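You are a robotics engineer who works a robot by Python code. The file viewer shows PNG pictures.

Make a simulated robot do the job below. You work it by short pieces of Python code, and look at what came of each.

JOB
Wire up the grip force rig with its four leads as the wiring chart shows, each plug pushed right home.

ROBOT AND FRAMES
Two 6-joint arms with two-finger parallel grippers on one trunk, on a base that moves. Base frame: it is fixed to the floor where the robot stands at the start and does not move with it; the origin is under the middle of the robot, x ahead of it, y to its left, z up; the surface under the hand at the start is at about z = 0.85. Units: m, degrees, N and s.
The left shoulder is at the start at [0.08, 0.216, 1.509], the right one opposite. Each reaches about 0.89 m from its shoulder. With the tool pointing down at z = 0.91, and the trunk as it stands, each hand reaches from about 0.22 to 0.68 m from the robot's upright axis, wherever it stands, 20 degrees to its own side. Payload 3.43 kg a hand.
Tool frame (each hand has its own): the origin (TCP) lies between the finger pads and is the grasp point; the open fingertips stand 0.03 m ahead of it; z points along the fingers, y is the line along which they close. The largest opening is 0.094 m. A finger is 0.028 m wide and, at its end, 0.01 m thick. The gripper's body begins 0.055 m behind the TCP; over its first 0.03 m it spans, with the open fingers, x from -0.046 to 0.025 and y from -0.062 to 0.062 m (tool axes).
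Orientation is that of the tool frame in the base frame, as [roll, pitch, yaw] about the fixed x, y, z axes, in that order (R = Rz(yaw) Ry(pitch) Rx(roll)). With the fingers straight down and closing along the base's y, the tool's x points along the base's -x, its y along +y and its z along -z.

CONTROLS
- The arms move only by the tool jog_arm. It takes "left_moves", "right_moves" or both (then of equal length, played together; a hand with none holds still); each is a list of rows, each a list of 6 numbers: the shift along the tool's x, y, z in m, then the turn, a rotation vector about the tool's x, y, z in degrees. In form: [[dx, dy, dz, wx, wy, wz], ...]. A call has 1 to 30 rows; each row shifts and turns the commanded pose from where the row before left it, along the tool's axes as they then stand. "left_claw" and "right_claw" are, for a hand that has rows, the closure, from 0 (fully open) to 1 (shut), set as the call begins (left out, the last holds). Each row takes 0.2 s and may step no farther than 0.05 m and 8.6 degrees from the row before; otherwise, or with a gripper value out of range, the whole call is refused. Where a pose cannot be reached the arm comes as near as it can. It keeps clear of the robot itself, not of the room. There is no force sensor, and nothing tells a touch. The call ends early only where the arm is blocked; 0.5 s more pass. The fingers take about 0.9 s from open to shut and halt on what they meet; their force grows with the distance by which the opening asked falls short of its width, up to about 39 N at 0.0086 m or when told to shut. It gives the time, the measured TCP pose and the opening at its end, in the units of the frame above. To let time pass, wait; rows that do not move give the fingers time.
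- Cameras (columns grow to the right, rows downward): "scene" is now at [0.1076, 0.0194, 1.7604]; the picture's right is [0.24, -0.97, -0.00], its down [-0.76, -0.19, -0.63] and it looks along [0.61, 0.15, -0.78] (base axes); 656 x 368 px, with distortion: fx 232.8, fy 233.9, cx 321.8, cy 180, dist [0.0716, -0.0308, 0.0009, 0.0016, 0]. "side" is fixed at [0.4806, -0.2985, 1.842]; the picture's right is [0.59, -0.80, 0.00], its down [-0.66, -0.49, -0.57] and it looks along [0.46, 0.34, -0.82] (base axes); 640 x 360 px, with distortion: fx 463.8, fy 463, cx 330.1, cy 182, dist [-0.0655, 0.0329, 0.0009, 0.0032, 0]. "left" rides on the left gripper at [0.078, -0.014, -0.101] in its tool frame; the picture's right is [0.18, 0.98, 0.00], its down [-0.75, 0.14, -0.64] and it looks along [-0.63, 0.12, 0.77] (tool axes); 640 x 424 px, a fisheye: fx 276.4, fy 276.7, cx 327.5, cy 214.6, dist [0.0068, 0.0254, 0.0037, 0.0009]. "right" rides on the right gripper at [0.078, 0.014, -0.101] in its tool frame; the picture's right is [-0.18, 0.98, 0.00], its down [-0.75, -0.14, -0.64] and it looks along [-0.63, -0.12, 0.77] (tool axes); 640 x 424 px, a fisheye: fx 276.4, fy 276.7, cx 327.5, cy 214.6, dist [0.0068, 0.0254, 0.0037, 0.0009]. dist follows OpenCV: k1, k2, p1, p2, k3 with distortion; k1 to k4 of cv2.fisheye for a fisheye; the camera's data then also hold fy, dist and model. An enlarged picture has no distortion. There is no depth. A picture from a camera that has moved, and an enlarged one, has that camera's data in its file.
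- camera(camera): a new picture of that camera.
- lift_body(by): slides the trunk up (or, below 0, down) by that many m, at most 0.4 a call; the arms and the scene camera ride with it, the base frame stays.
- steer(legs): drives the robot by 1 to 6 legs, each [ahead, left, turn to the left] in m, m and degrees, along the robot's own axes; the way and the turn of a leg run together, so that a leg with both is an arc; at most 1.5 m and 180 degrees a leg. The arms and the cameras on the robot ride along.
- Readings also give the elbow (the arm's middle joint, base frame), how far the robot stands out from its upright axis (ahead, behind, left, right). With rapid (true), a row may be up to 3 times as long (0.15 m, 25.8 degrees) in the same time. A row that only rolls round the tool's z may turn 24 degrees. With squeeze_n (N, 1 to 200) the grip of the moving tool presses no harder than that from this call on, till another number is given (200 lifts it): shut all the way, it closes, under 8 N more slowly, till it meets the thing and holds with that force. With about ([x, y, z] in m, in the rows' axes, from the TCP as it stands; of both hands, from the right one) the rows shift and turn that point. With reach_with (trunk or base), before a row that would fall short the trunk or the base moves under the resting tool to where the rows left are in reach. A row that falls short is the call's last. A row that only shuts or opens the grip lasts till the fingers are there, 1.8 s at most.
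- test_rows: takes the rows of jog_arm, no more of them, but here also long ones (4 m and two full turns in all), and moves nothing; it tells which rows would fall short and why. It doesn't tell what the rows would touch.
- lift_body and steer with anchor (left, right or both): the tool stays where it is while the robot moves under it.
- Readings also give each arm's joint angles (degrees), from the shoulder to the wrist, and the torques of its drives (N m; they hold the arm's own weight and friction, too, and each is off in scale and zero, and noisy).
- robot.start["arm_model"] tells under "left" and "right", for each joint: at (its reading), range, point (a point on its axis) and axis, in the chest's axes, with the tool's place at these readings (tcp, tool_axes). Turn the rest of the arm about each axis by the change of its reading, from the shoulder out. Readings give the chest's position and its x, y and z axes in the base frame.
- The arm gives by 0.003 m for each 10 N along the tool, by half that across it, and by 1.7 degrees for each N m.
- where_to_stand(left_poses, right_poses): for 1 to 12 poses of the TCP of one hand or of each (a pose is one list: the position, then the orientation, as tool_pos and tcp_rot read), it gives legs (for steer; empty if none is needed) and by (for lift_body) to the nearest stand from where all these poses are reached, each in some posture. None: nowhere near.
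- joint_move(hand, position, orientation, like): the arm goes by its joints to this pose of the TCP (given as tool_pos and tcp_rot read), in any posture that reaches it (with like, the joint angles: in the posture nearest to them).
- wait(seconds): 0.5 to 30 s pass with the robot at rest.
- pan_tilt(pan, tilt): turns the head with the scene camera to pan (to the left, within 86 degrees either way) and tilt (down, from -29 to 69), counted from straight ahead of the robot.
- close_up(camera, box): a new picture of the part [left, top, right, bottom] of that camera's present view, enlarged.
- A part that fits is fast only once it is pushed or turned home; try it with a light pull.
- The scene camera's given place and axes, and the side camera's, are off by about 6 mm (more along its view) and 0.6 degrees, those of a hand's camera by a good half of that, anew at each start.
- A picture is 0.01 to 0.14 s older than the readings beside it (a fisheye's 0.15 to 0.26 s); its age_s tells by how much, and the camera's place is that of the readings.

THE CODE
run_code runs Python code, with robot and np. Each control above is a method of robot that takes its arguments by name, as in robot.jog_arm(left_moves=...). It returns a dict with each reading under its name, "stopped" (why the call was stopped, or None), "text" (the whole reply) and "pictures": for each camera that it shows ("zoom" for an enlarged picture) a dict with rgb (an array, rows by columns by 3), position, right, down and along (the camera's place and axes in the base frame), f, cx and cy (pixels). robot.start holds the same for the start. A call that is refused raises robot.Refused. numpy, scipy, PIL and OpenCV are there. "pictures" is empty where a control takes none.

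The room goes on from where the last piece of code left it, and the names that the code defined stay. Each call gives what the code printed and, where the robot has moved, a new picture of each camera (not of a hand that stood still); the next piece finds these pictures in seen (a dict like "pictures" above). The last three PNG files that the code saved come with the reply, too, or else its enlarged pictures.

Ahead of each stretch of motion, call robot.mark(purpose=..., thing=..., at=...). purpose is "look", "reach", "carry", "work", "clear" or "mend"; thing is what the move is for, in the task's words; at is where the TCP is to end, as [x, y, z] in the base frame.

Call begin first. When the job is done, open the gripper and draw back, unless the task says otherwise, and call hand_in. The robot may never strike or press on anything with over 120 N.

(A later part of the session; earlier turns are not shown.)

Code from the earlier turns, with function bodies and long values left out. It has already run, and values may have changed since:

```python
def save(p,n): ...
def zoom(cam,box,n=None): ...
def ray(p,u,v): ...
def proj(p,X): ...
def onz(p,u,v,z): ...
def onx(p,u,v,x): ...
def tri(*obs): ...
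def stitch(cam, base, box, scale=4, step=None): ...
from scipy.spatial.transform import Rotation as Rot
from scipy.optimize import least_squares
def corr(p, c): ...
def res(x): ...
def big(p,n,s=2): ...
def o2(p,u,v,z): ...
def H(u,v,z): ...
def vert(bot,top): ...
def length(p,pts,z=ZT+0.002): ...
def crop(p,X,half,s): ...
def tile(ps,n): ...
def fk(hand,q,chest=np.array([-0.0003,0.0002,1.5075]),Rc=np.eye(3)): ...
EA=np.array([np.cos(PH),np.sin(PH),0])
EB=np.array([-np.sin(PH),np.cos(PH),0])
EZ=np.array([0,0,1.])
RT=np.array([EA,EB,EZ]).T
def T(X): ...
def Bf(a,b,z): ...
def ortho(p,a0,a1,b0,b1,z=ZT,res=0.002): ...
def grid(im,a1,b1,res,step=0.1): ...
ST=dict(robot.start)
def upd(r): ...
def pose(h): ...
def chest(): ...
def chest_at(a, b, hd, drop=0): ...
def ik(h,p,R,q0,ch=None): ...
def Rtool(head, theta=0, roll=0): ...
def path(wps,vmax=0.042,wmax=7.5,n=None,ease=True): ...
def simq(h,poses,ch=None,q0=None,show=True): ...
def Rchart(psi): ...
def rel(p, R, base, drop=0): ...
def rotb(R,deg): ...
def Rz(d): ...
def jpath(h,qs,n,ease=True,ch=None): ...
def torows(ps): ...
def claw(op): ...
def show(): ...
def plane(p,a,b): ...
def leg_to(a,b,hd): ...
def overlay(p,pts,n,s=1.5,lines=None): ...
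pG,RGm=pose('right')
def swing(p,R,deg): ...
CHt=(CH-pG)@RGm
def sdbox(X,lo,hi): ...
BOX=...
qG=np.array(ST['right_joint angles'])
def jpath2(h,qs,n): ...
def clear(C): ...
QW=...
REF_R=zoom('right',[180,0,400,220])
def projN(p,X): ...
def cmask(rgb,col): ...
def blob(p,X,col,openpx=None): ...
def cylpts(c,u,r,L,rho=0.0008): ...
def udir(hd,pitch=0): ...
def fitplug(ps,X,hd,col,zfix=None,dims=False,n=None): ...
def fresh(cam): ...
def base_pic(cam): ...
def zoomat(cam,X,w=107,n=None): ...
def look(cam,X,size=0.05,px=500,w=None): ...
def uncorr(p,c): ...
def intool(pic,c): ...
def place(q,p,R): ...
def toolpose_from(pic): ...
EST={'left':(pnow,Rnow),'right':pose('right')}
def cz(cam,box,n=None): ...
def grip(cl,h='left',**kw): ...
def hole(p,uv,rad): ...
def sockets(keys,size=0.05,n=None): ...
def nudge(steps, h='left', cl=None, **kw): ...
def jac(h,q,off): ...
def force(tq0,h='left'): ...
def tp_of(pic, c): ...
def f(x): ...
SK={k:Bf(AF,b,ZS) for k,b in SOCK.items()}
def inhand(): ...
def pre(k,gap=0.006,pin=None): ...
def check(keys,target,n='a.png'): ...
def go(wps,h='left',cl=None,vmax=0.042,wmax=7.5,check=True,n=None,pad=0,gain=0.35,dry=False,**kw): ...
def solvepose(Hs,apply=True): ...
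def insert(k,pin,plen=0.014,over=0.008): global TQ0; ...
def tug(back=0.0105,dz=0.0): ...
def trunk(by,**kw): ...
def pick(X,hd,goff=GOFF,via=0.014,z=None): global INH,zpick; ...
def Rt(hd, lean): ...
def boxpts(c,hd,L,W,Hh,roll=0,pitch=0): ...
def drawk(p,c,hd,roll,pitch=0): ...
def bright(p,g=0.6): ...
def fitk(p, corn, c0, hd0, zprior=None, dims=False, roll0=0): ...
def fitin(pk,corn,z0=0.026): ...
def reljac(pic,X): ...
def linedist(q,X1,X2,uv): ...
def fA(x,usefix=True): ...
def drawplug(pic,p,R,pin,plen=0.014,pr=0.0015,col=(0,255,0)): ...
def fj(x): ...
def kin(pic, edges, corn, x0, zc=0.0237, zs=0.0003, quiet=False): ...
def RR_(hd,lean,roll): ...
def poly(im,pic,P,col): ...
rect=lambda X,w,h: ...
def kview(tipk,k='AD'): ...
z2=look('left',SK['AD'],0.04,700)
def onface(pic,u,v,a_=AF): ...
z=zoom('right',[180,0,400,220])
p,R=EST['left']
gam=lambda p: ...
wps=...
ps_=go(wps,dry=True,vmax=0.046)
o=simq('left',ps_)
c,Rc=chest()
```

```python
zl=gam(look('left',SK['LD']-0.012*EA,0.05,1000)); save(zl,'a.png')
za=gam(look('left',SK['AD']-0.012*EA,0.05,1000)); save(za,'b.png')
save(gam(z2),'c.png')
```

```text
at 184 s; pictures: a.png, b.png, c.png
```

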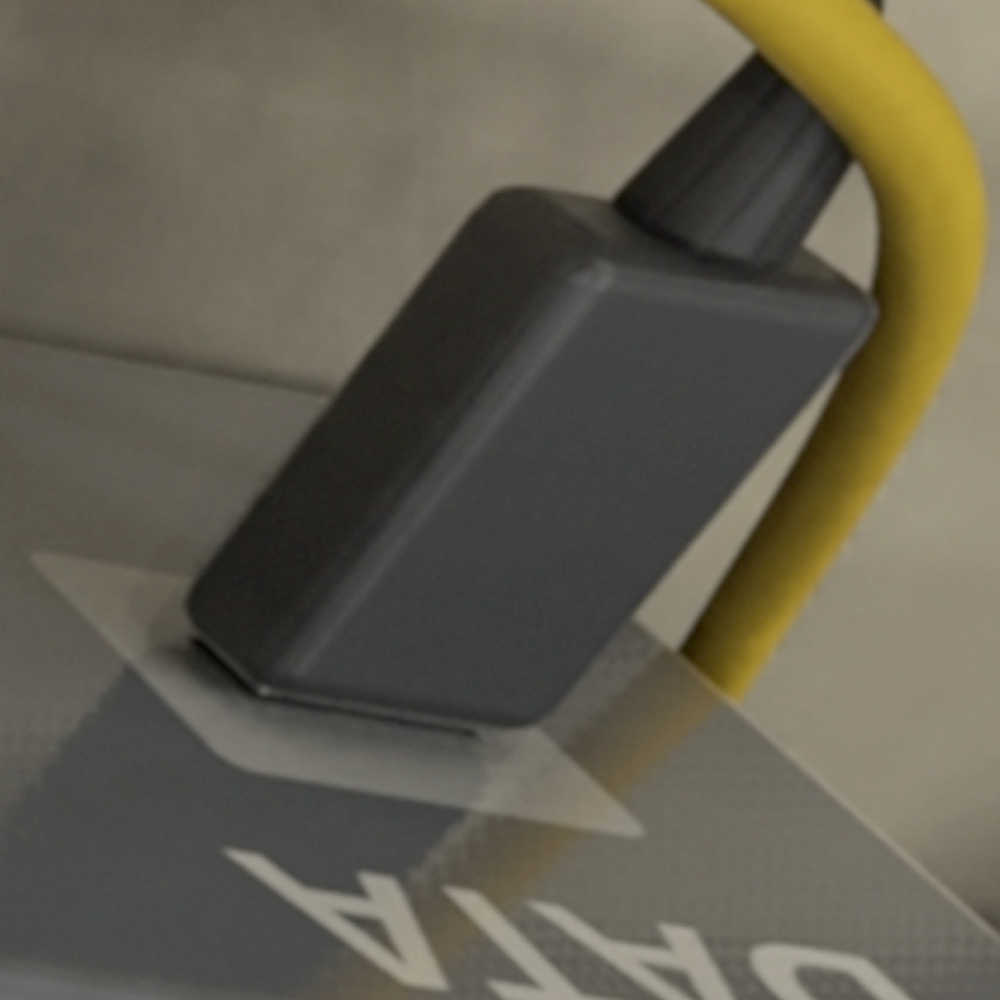

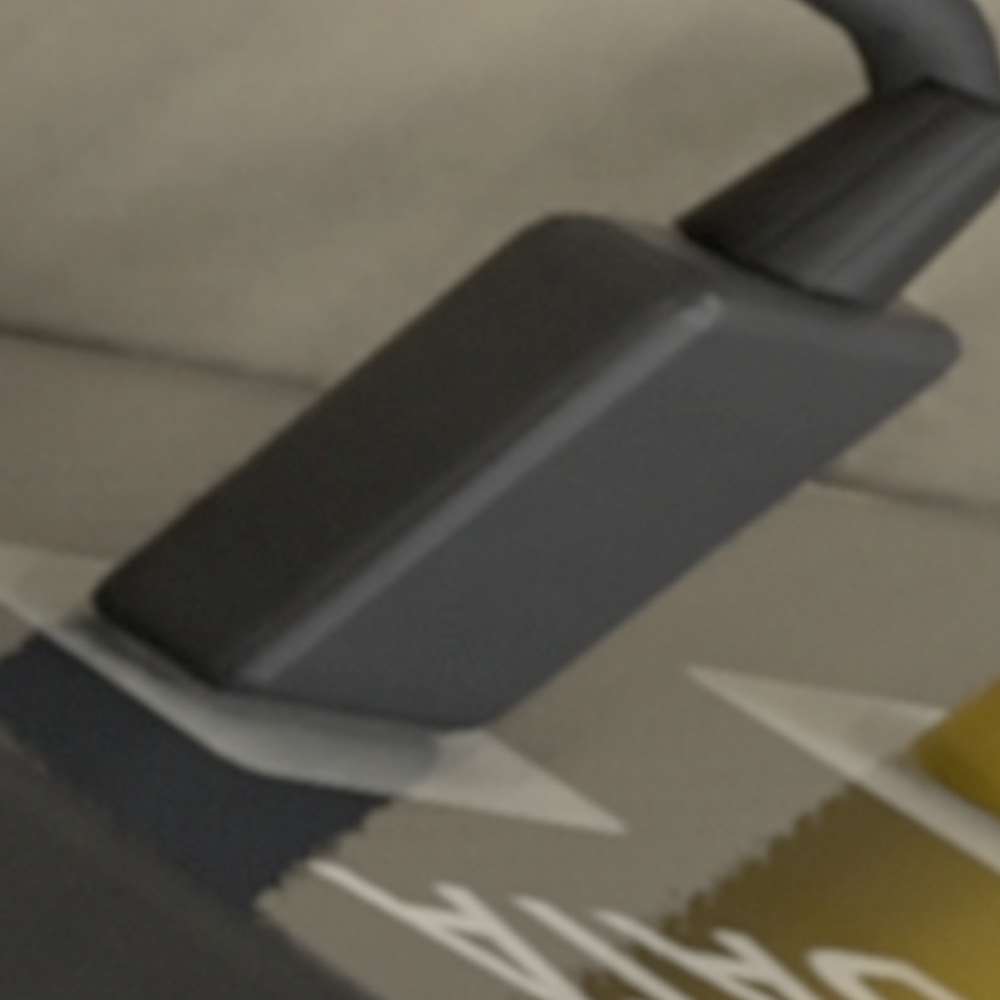

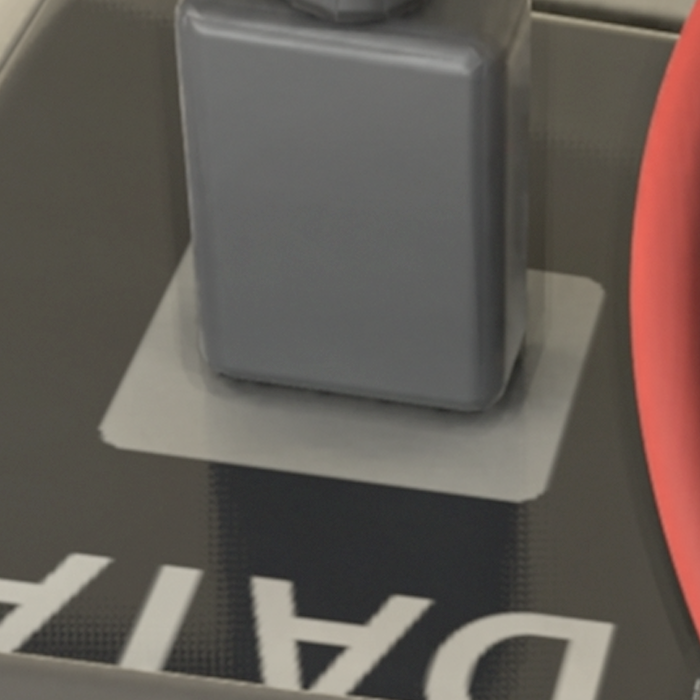

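```python
def gapfit(pic,k,pl,bd):
    def f(x):
        o=SK[k]+Bf(x[0],x[1],0); r=[]
        C=lambda sb,sz:o+sb*0.012*EB+sz*0.01*EZ
        for (c1,c2),uvs in pl.items():
            for uv in uvs: r.append(linedist(pic,C(*c1),C(*c2),uv)/2)
        Rm=RT@Rot.from_euler('zyx',x[5:8],degrees=True).as_matrix(); f0=o+Bf(-x[2],x[3],x[4])
        B=lambda sx,sy,sz:f0+Rm@np.array([-0.0003 if sx>0 else -0.0257,sy*0.0077,sz*0.0037])
        for (c1,c2),uvs in bd.items():
            for uv in uvs: r.append(linedist(pic,B(*c1),B(*c2),uv)/2)
        return np.array(r+[x[3]/0.0003,x[4]/0.0002,x[5]/1.5,x[6]/1.5,x[7]/1.5])
    s=least_squares(f,np.zeros(8),x_scale=[1e-3]*5+[1]*3); print(k,'gap,db,dz mm',(s.x[2:5]*1000).round(2),'ang',s.x[5:].round(1),s.fun.round(1))
gapfit(zl,'LD',{((-1,1),(1,1)):[(270,776),(400,797),(620,835)],((-1,-1),(1,-1)):[(50,553),(180,577)],((-1,-1),(-1,1)):[(45,579),(210,748)],((1,-1),(1,1)):[(555,740),(630,815)]},
 {((1,-1,1),(1,1,1)):[(300,694),(400,711),(490,725)],((1,-1,-1),(-1,-1,-1)):[(215,563),(345,385),(470,217)],((1,1,1),(-1,1,1)):[(555,706),(700,542),(860,342)],((-1,-1,-1),(-1,1,-1)):[(550,189),(605,201)],((1,-1,-1),(1,-1,1)):[(200,633),(250,680)]})
gapfit(za,'AD',{((-1,1),(1,1)):[(300,777),(400,795),(600,831)],((-1,-1),(1,-1)):[(10,544),(110,562)],((-1,-1),(-1,1)):[(10,606),(210,748)],((1,-1),(1,1)):[(505,738),(610,815)]},
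 {((1,-1,1),(1,1,1)):[(290,704),(400,722),(440,727)],((1,-1,-1),(-1,-1,-1)):[(130,563),(325,390),(510,235)],((1,1,1),(-1,1,1)):[(510,709),(700,565),(930,385)],((-1,-1,-1),(-1,1,-1)):[(610,217),(670,229)],((1,-1,-1),(1,-1,1)):[(115,622),(200,680)]})
gapfit(z2,'AD',{((-1,1),(1,1)):[(130,449),(500,499)],((-1,-1),(1,-1)):[(535,270),(585,277)],((-1,-1),(-1,1)):[(110,407),(180,262)],((1,-1),(1,1)):[(600,305),(548,478)]},
 {((1,-1,1),(1,1,1)):[(235,377),(470,409)],((1,-1,1),(-1,-1,1)):[(180,50),(199,335)],((1,1,-1),(-1,1,-1)):[(530,40),(526,320)]})
```

```text
LD gap,db,dz mm [ 1.1   0.46 -0.1 ] ang [2.9 1.1 0.9] [ 0.3 -0.5 -0.5 -0.3  0.1  1.7  0.9 -1.7 -0.1 -2.7 -0.8  0.2  0.5 -0.9
 -1.4 -1.3  2.1 -0.3  1.8  3.9 -0.2 -2.6  1.5 -0.5  2.   0.7  0.6]
AD gap,db,dz mm [ 0.29  0.47 -0.17] ang [2.7 0.5 1.9] [-0.8 -0.5  0.2 -0.3 -0.3  1.1  2.2 -2.5  0.5 -1.3 -0.3 -0.8  0.6 -2.4
 -1.8 -1.1  0.7  0.6  4.3  5.7 -2.8 -4.1  1.6 -0.8  1.8  0.4  1.3]
AD gap,db,dz mm [0.62 0.31 0.28] ang [-0.5  1.7  1.4] [ 0.2  0.   0.1 -0.1 -0.2  0.5  0.2 -0.1  1.5 -1.6 -1.9 -4.1  3.2  3.3
  1.   1.4 -0.4  1.1  1. ]
at 184 s; pictures: none, as the robot has not moved
```

```python
w0=look('left',SK['LD']-0.025*EA,0.13,900)
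hov=Bf(0.803,-0.0681,0.958)
robot.mark(purpose='mend',thing='black plug in LOGGER DATA',at=list(hov))
go([(Bf(0.803,-0.13,0.982),Rtool(0)),(hov,Rtool(0))],cl=claw(0.0205),pad=3)
w1=look('left',SK['LD']-0.025*EA,0.13,900); tile([gam(w0),gam(w1)],'a.png')
a=look('side',SK['LD']-0.025*EA,0.13,700); c=look('scene',SK['LD']-0.025*EA,0.13,700); tile([a,c],'b.png')
```

```text
left rows 7 max err 0.0000 min margin 14.6 end q [-14.   9.   0.  90.   0. -98.  39.] max dq [3. 5. 0. 8. 0. 3. 3.]
at [ 0.8046 -0.0687  0.9584] err mm [ 1.6 -0.6  0.4] [ 0.1  -0.1   0.05] open 0.0205 chest z 1.5054 t 185.9
at 186 s; pictures: scene, left, side, a.png, b.png
```

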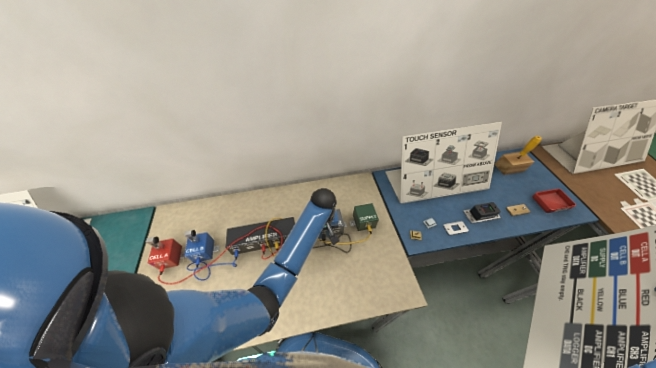

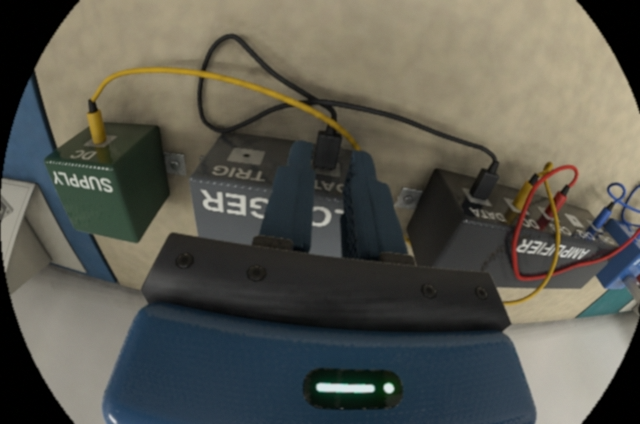

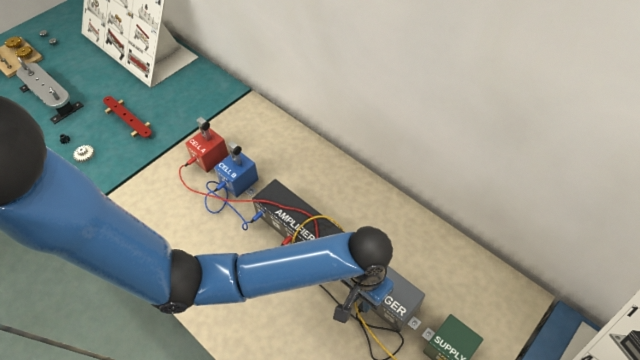

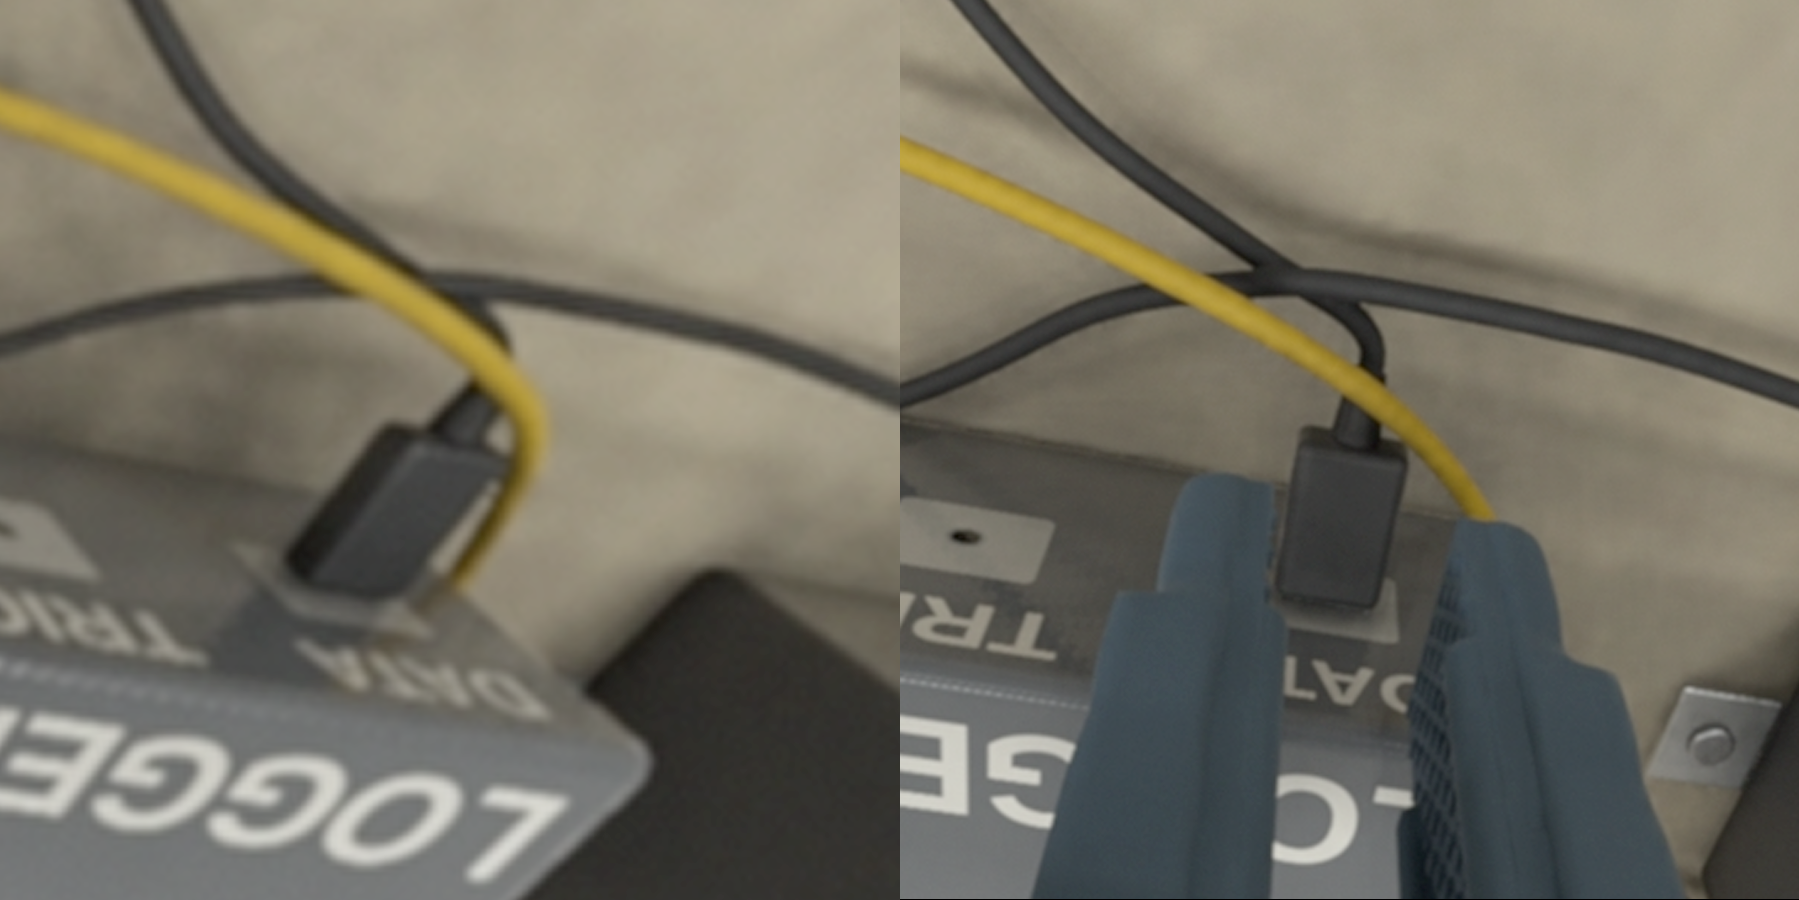

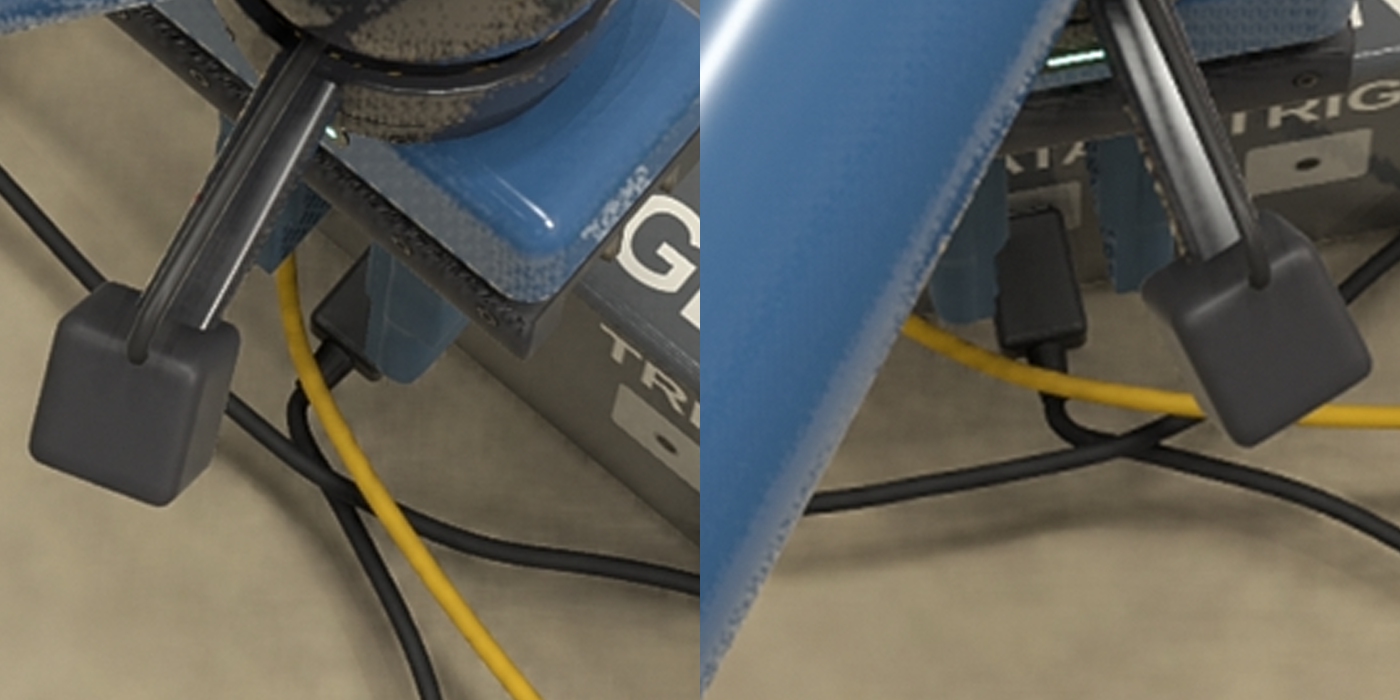

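```python
Hs=check(['TRIG'],'LD'); solvepose(Hs); print(T(EST['left'][0]))
zl=gam(look('left',SK['LD']-0.012*EA,0.05,1000)); im=zl['rgb'].copy()
poly(im,zl,rect(SK['LD'],0.012,0.01),(0,255,255)); poly(im,zl,rect(SK['LD']-0.0003*EA,0.008,0.004),(0,255,0)); poly(im,zl,rect(SK['LD']-0.026*EA,0.008,0.004),(0,255,0)); save(dict(rgb=im),'a.png'); save(zl,'b.png')
```

```text
TRIG seen minus model mm [-0.21  0.7   0.  ]
pose corr mm [ 0.07 -0.6   0.18] [-0.02 -0.   -0.  ] res [-0.2  0. ]
[ 0.8036 -0.0689  0.9583]
at 186 s; pictures: a.png, b.png
```

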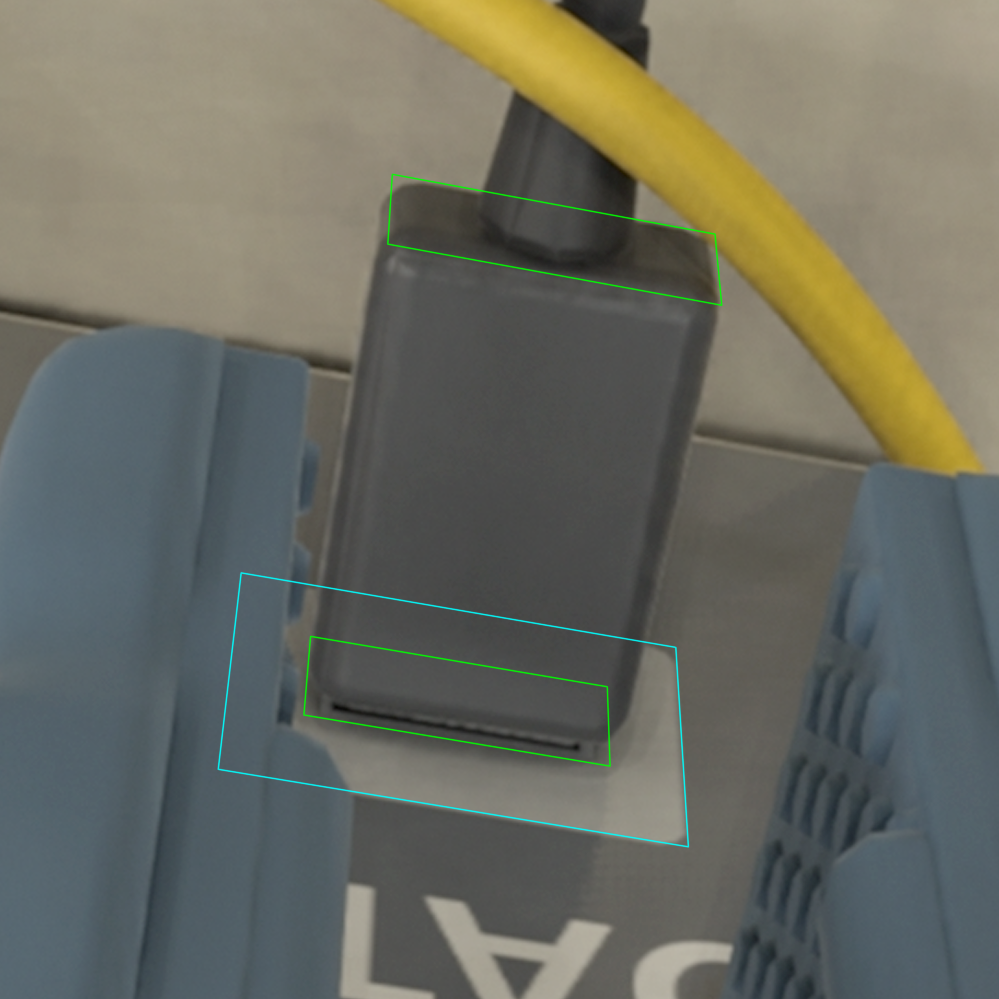

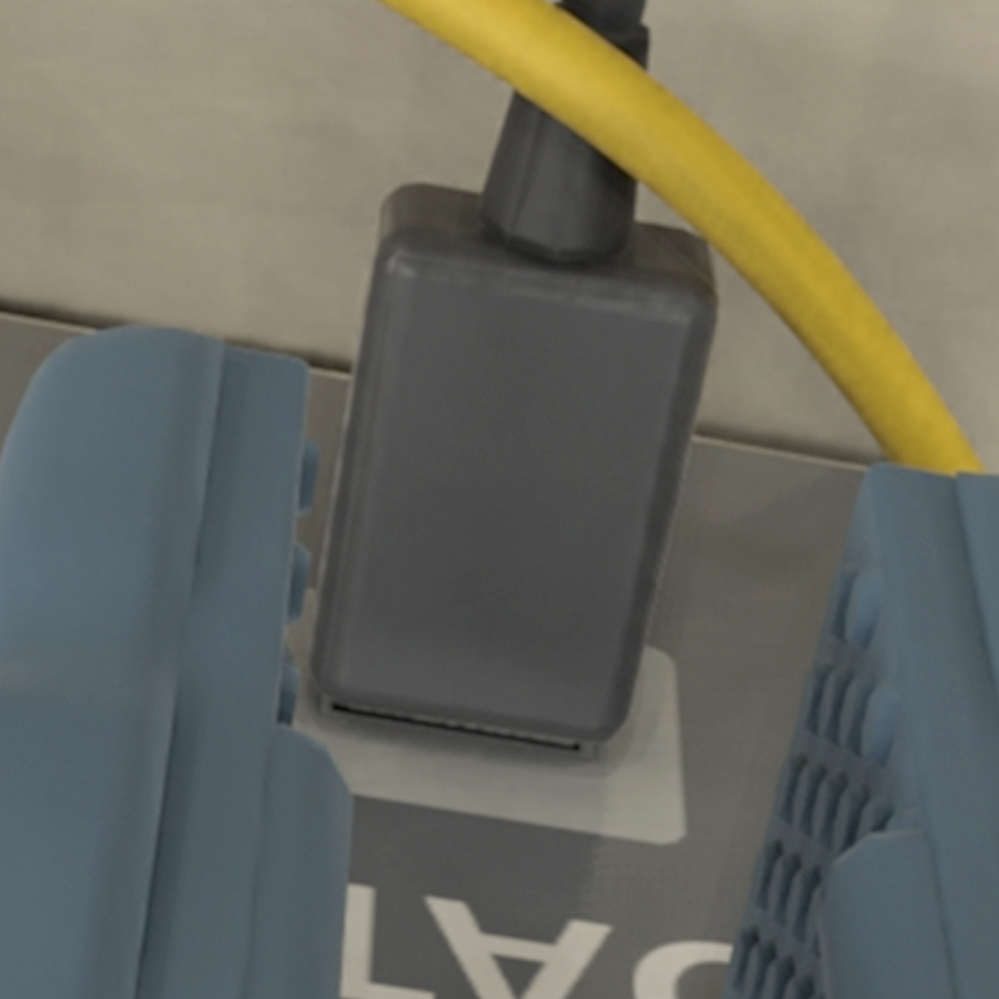

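```python
tg=Bf(0.806,-0.068,0.9182)
robot.mark(purpose='mend',thing='black plug in LOGGER DATA',at=list(tg))
go([(tg+0.014*EZ,Rtool(0)),(tg,Rtool(0))],vmax=0.013,pad=2)
v0=gam(inhand()); TQ0=np.array(ST['left_joint torques']); print(TQ0)
save(v0,'a.png')
```

```text
left rows 6 max err 0.0000 min margin 16.6 end q [-14.   9.   0.  82.   0. -91.  39.] max dq [0. 0. 0. 2. 0. 2. 0.]
at [ 0.8073 -0.0673  0.9195] err mm [1.3 0.7 1.3] [ 0.1  -0.1   0.05] open 0.0205 chest z 1.5054 t 187.6
[ 0.59  8.37  0.46  5.81  0.22 -0.2   0.24]
at 188 s; pictures: scene, left, side, a.png
```

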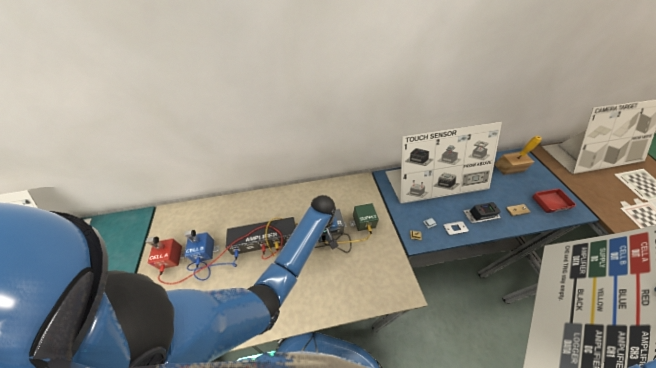

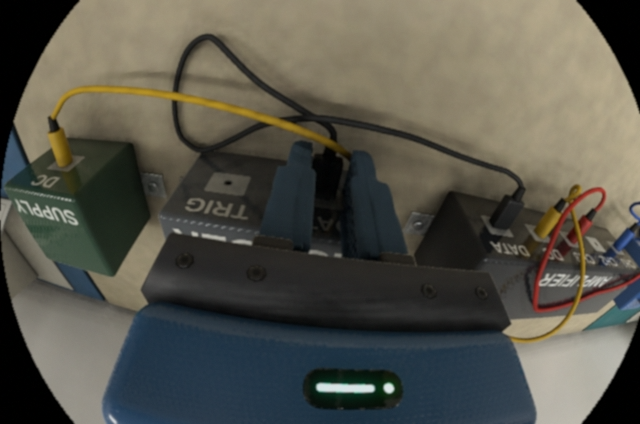

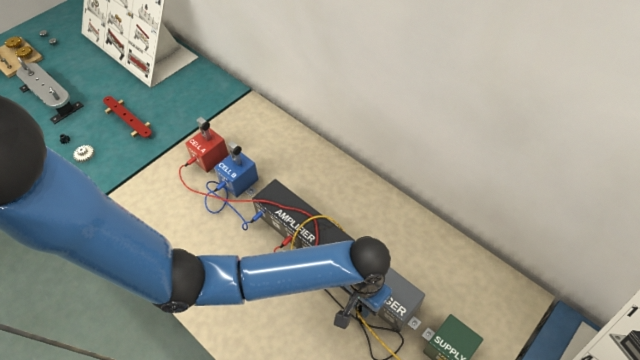

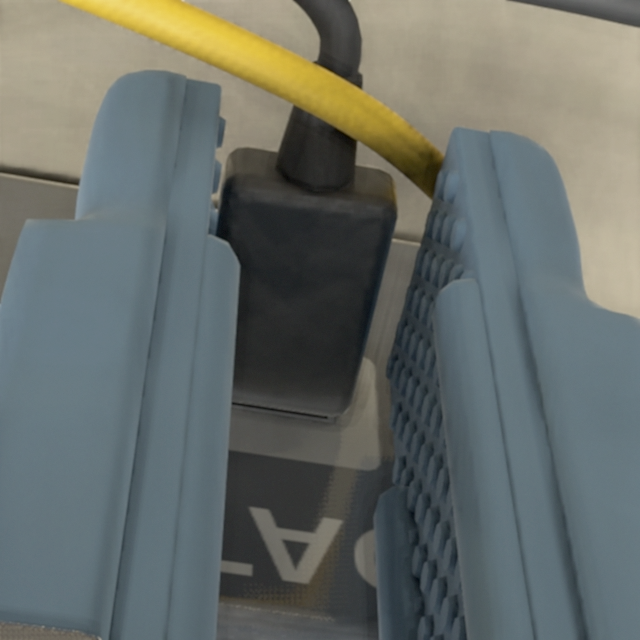

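```python
robot.mark(purpose='mend',thing='black plug in LOGGER DATA',at=list(tg+0.001*EA))
nudge([Bf(0,-0.0007,-0.0008)]+[np.zeros(3)]*3,cl=1.0)
print(force(TQ0))
if 0.015<ST['left_opening']<0.0168:
    nudge([0.0045*EA]*2); print(force(TQ0))
upd(robot.wait(seconds=0.5)); print(ST['left_opening'])
v1_=gam(inhand()); tile([v0,v1_],'a.png')
```

```text
at [ 0.8062 -0.0682  0.918 ] err mm [-0.2  0.2  0.1] [ 0.27 -0.06  0.03] open 0.0155 tq [0.13, 8.65, 0.82, 5.96, 0.52, 0.09, 0.21] t 188.5
(array([ 0.3, -1.7, -0.9]), array([ 0.07, -0.14,  0.1 ,  0.01,  0.01,  0.  ]))
at [ 0.808  -0.0683  0.9179] err mm [-7.4  0.2  0. ] [0.26 0.64 0.03] open 0.0155 tq [4.8, 13.45, 0.64, 7.31, -1.79, 2.46, 0.16] t 189.2
(array([15. , -0.2, -5. ]), array([ 0.36, -0.02,  0.05,  0.05, -0.01, -0.08]))
0.0155
at 190 s; pictures: scene, left, side, a.png
```

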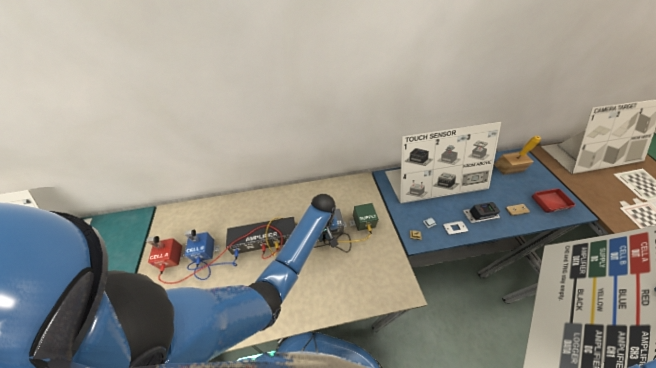

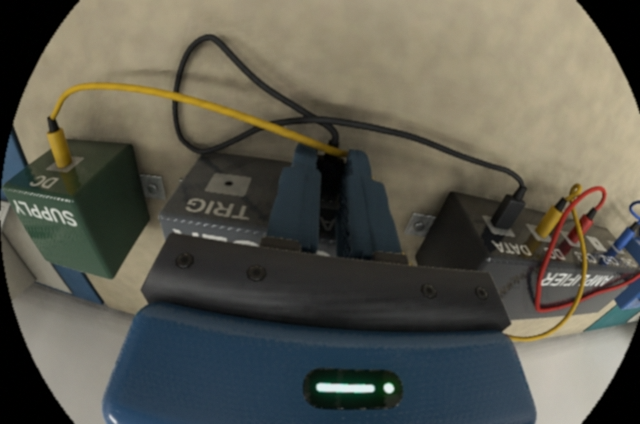

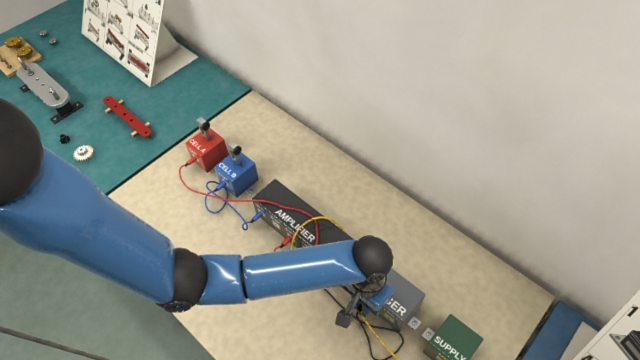

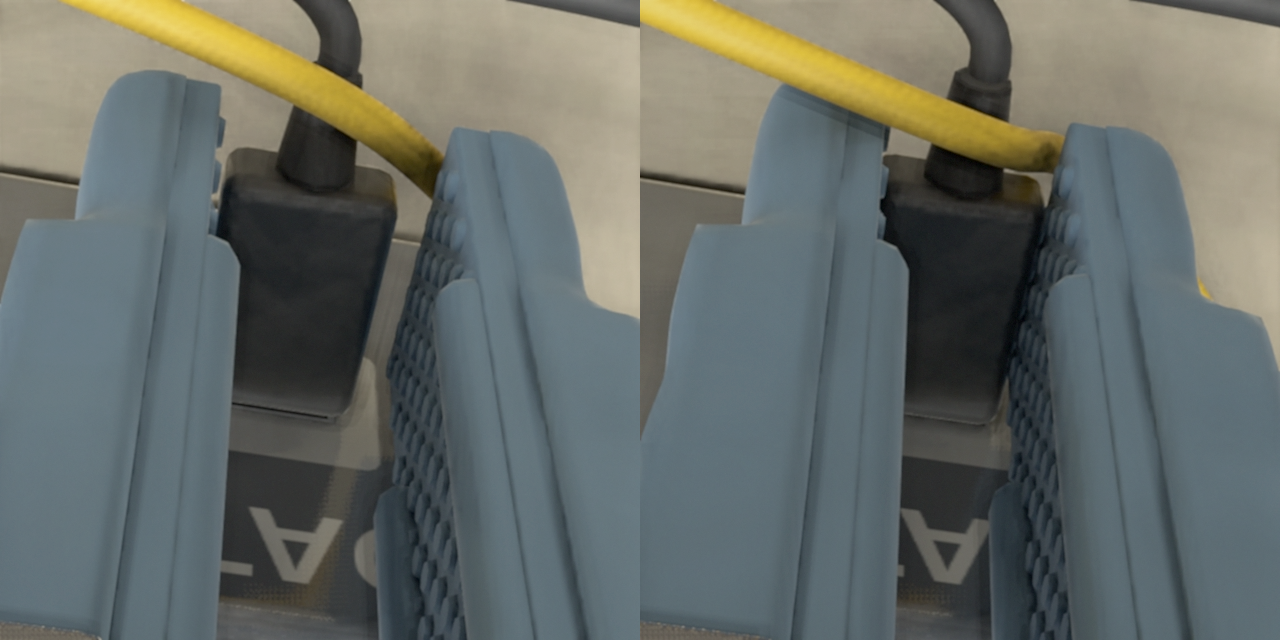

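```python
robot.mark(purpose='work',thing='black plug in LOGGER DATA',at=list(tg))
tug(0.0098)
upd(robot.wait(seconds=0.5)); print(force(TQ0))
v2_=gam(inhand()); tile([v1_,v2_],'a.png')
```

```text
at [ 0.8076 -0.0682  0.9175] err mm [ 2.   0.3 -0.4] [ 0.17 -0.16  0.13] open 0.0155 tq [-0.17, 7.81, 0.64, 4.85, 0.6, -0.31, 0.2] t 190.3
force (array([-1.2, -1.1, -1.9]), array([-0.07,  0.41, -0.26, -0.01, -0.02, -0.02])) moved back mm 0.5
(array([-4.1, -1.5,  0.1]), array([ 0.49,  0.31, -0.13,  0.08, -0.01,  0.01]))
at 191 s; pictures: scene, right, side, a.png
```

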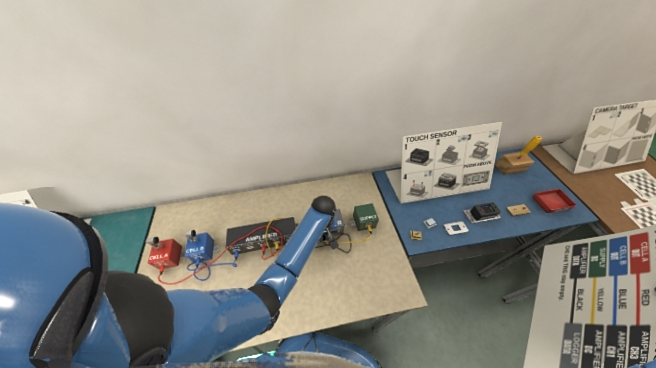

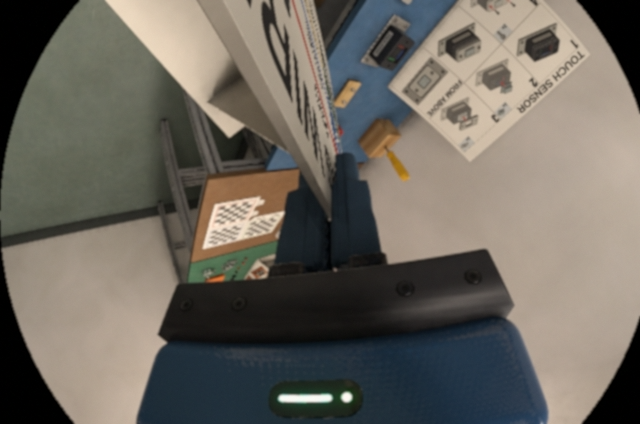

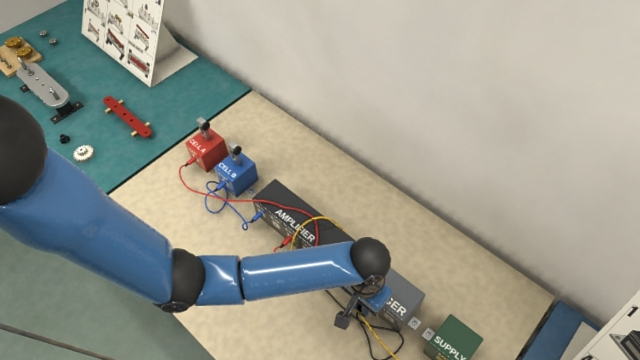

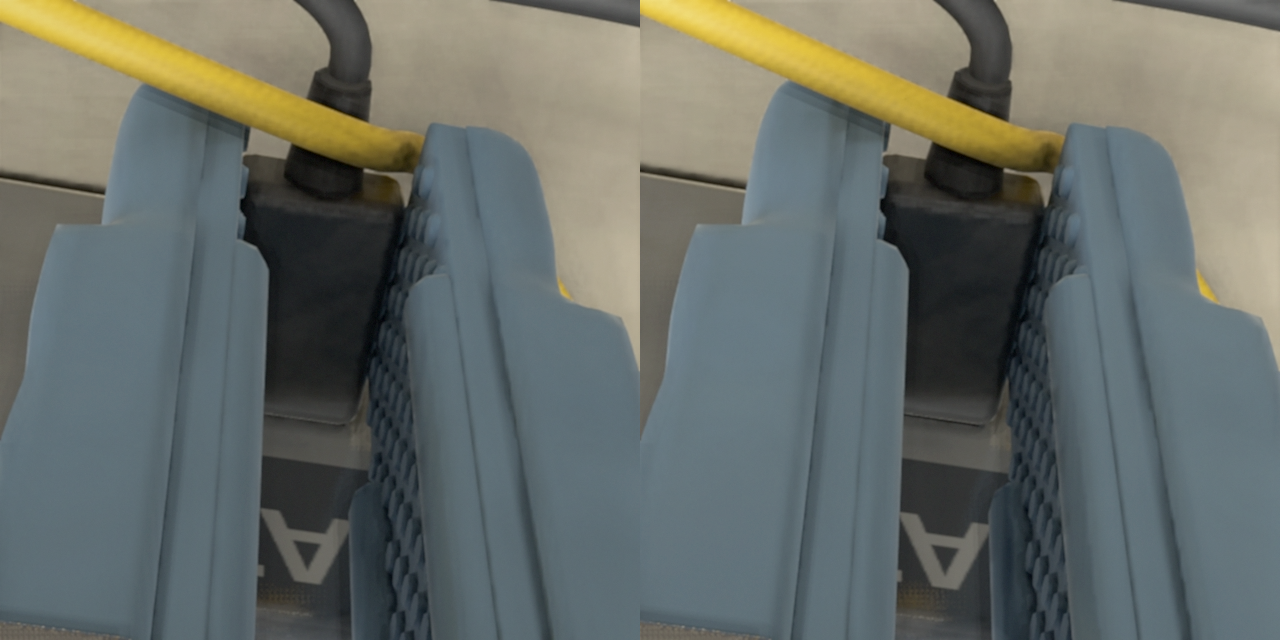

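```python
p,R=EST['left']
robot.mark(purpose='clear',thing='black plug in LOGGER DATA',at=list(Bf(0.62,0.53,1.025)))
nudge([0.003*EA]+[np.zeros(3)]*2,cl=claw(0.023))
upd(robot.wait(seconds=0.5)); v3_=gam(inhand()); tile([v0,v3_],'a.png')
wps=[(Bf(0.803,-0.068,0.965),Rtool(0)),(Bf(0.805,-0.02,1.02),Rt(2,3)),(Bf(0.81,0.12,1.035),Rt(8,5)),(Bf(0.80,0.27,1.035),Rt(16,4)),(Bf(0.74,0.43,1.03),Rt(30,2)),(Bf(0.62,0.53,1.025),Rt(45,0))]
ps_=go(wps,dry=True,vmax=0.046)
```

```text
at [ 0.8084 -0.0692  0.9175] err mm [-0.2 -0.8 -0.4] [ 0.07 -0.46  0.03] open 0.023 tq [0.75, 8.82, 0.57, 5.85, 0.23, -0.18, 0.26] t 191.9
left rows 19 max err 0.0000 min margin 3.0 end q [  93.    3.    0.  109.    0. -112.  -23.] max dq [ 8.  3.  0. 10.  1.  6.  6.]
at 192 s; pictures: scene, left, side, a.png
```

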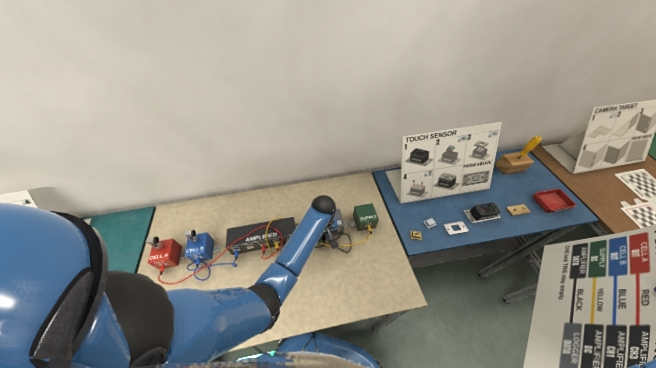

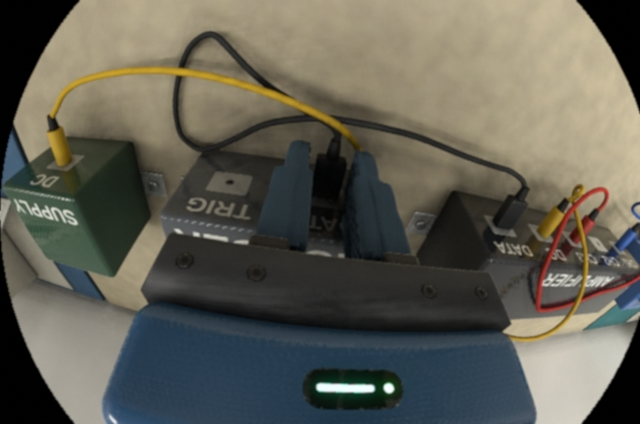

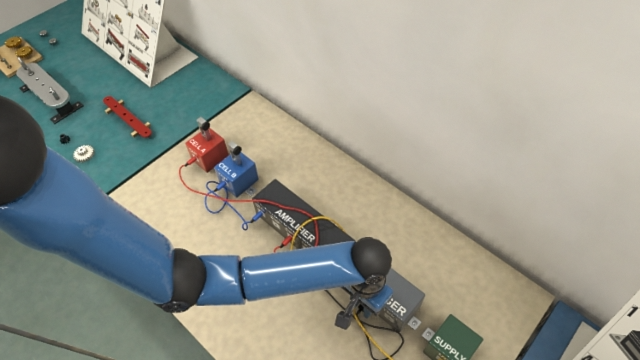

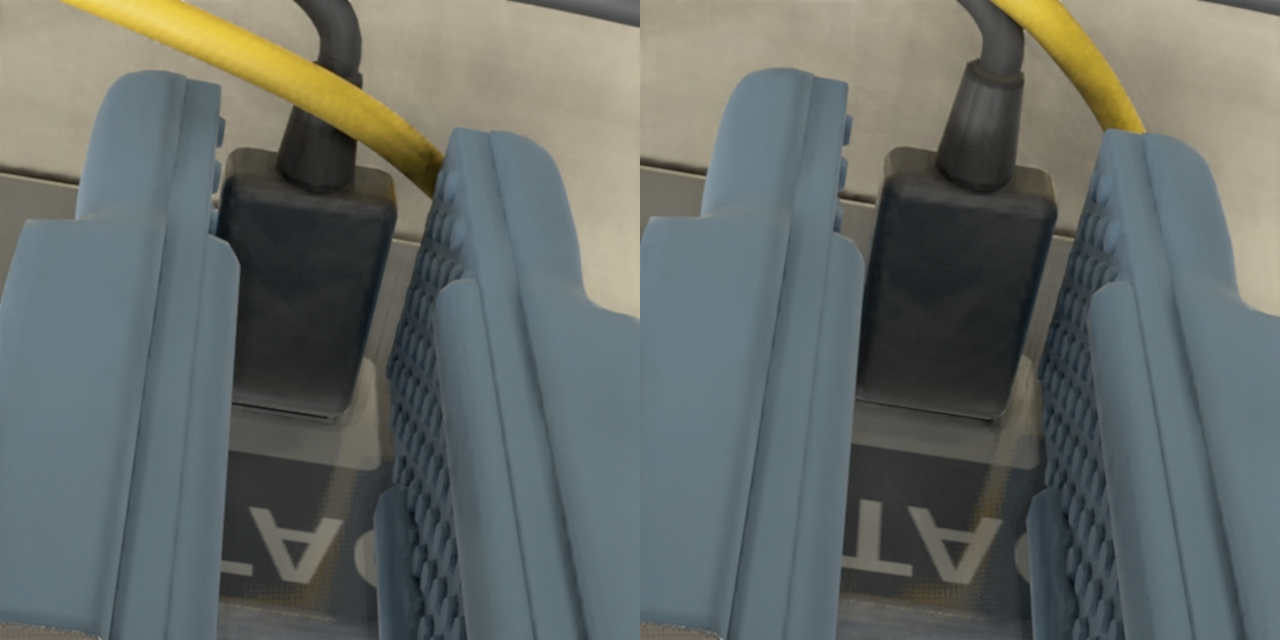

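```python
robot.mark(purpose='clear',thing='wired rig',at=list(Bf(0.62,0.53,1.025)))
go([(Bf(0.803,-0.068,0.965),Rtool(0)),(Bf(0.805,-0.02,1.02),Rt(2,3)),(Bf(0.81,0.14,1.035),Rt(8,5)),(Bf(0.79,0.32,1.033),Rt(18,3))],vmax=0.046,pad=2)
tile([gam(look('left',SK[k]-0.01*EA,0.05,500)) for k in ('AD','DC','CH3')],'a.png')
tile([gam(look('left',SK[k]-0.01*EA,0.05,500)) for k in ('CH1','B','A')],'b.png')
```

```text
left rows 13 max err 0.0000 min margin 3.6 end q [  48.   -3.    0.  117.    1. -111.   -5.] max dq [8. 3. 0. 9. 1. 6. 6.]
at [0.7884 0.3197 1.0328] err mm [-1.6 -0.3 -0.2] [-0.24 -0.13 -0.29] open 0.023 chest z 1.5052 t 195.7
at 196 s; pictures: scene, left, side, a.png, b.png
```

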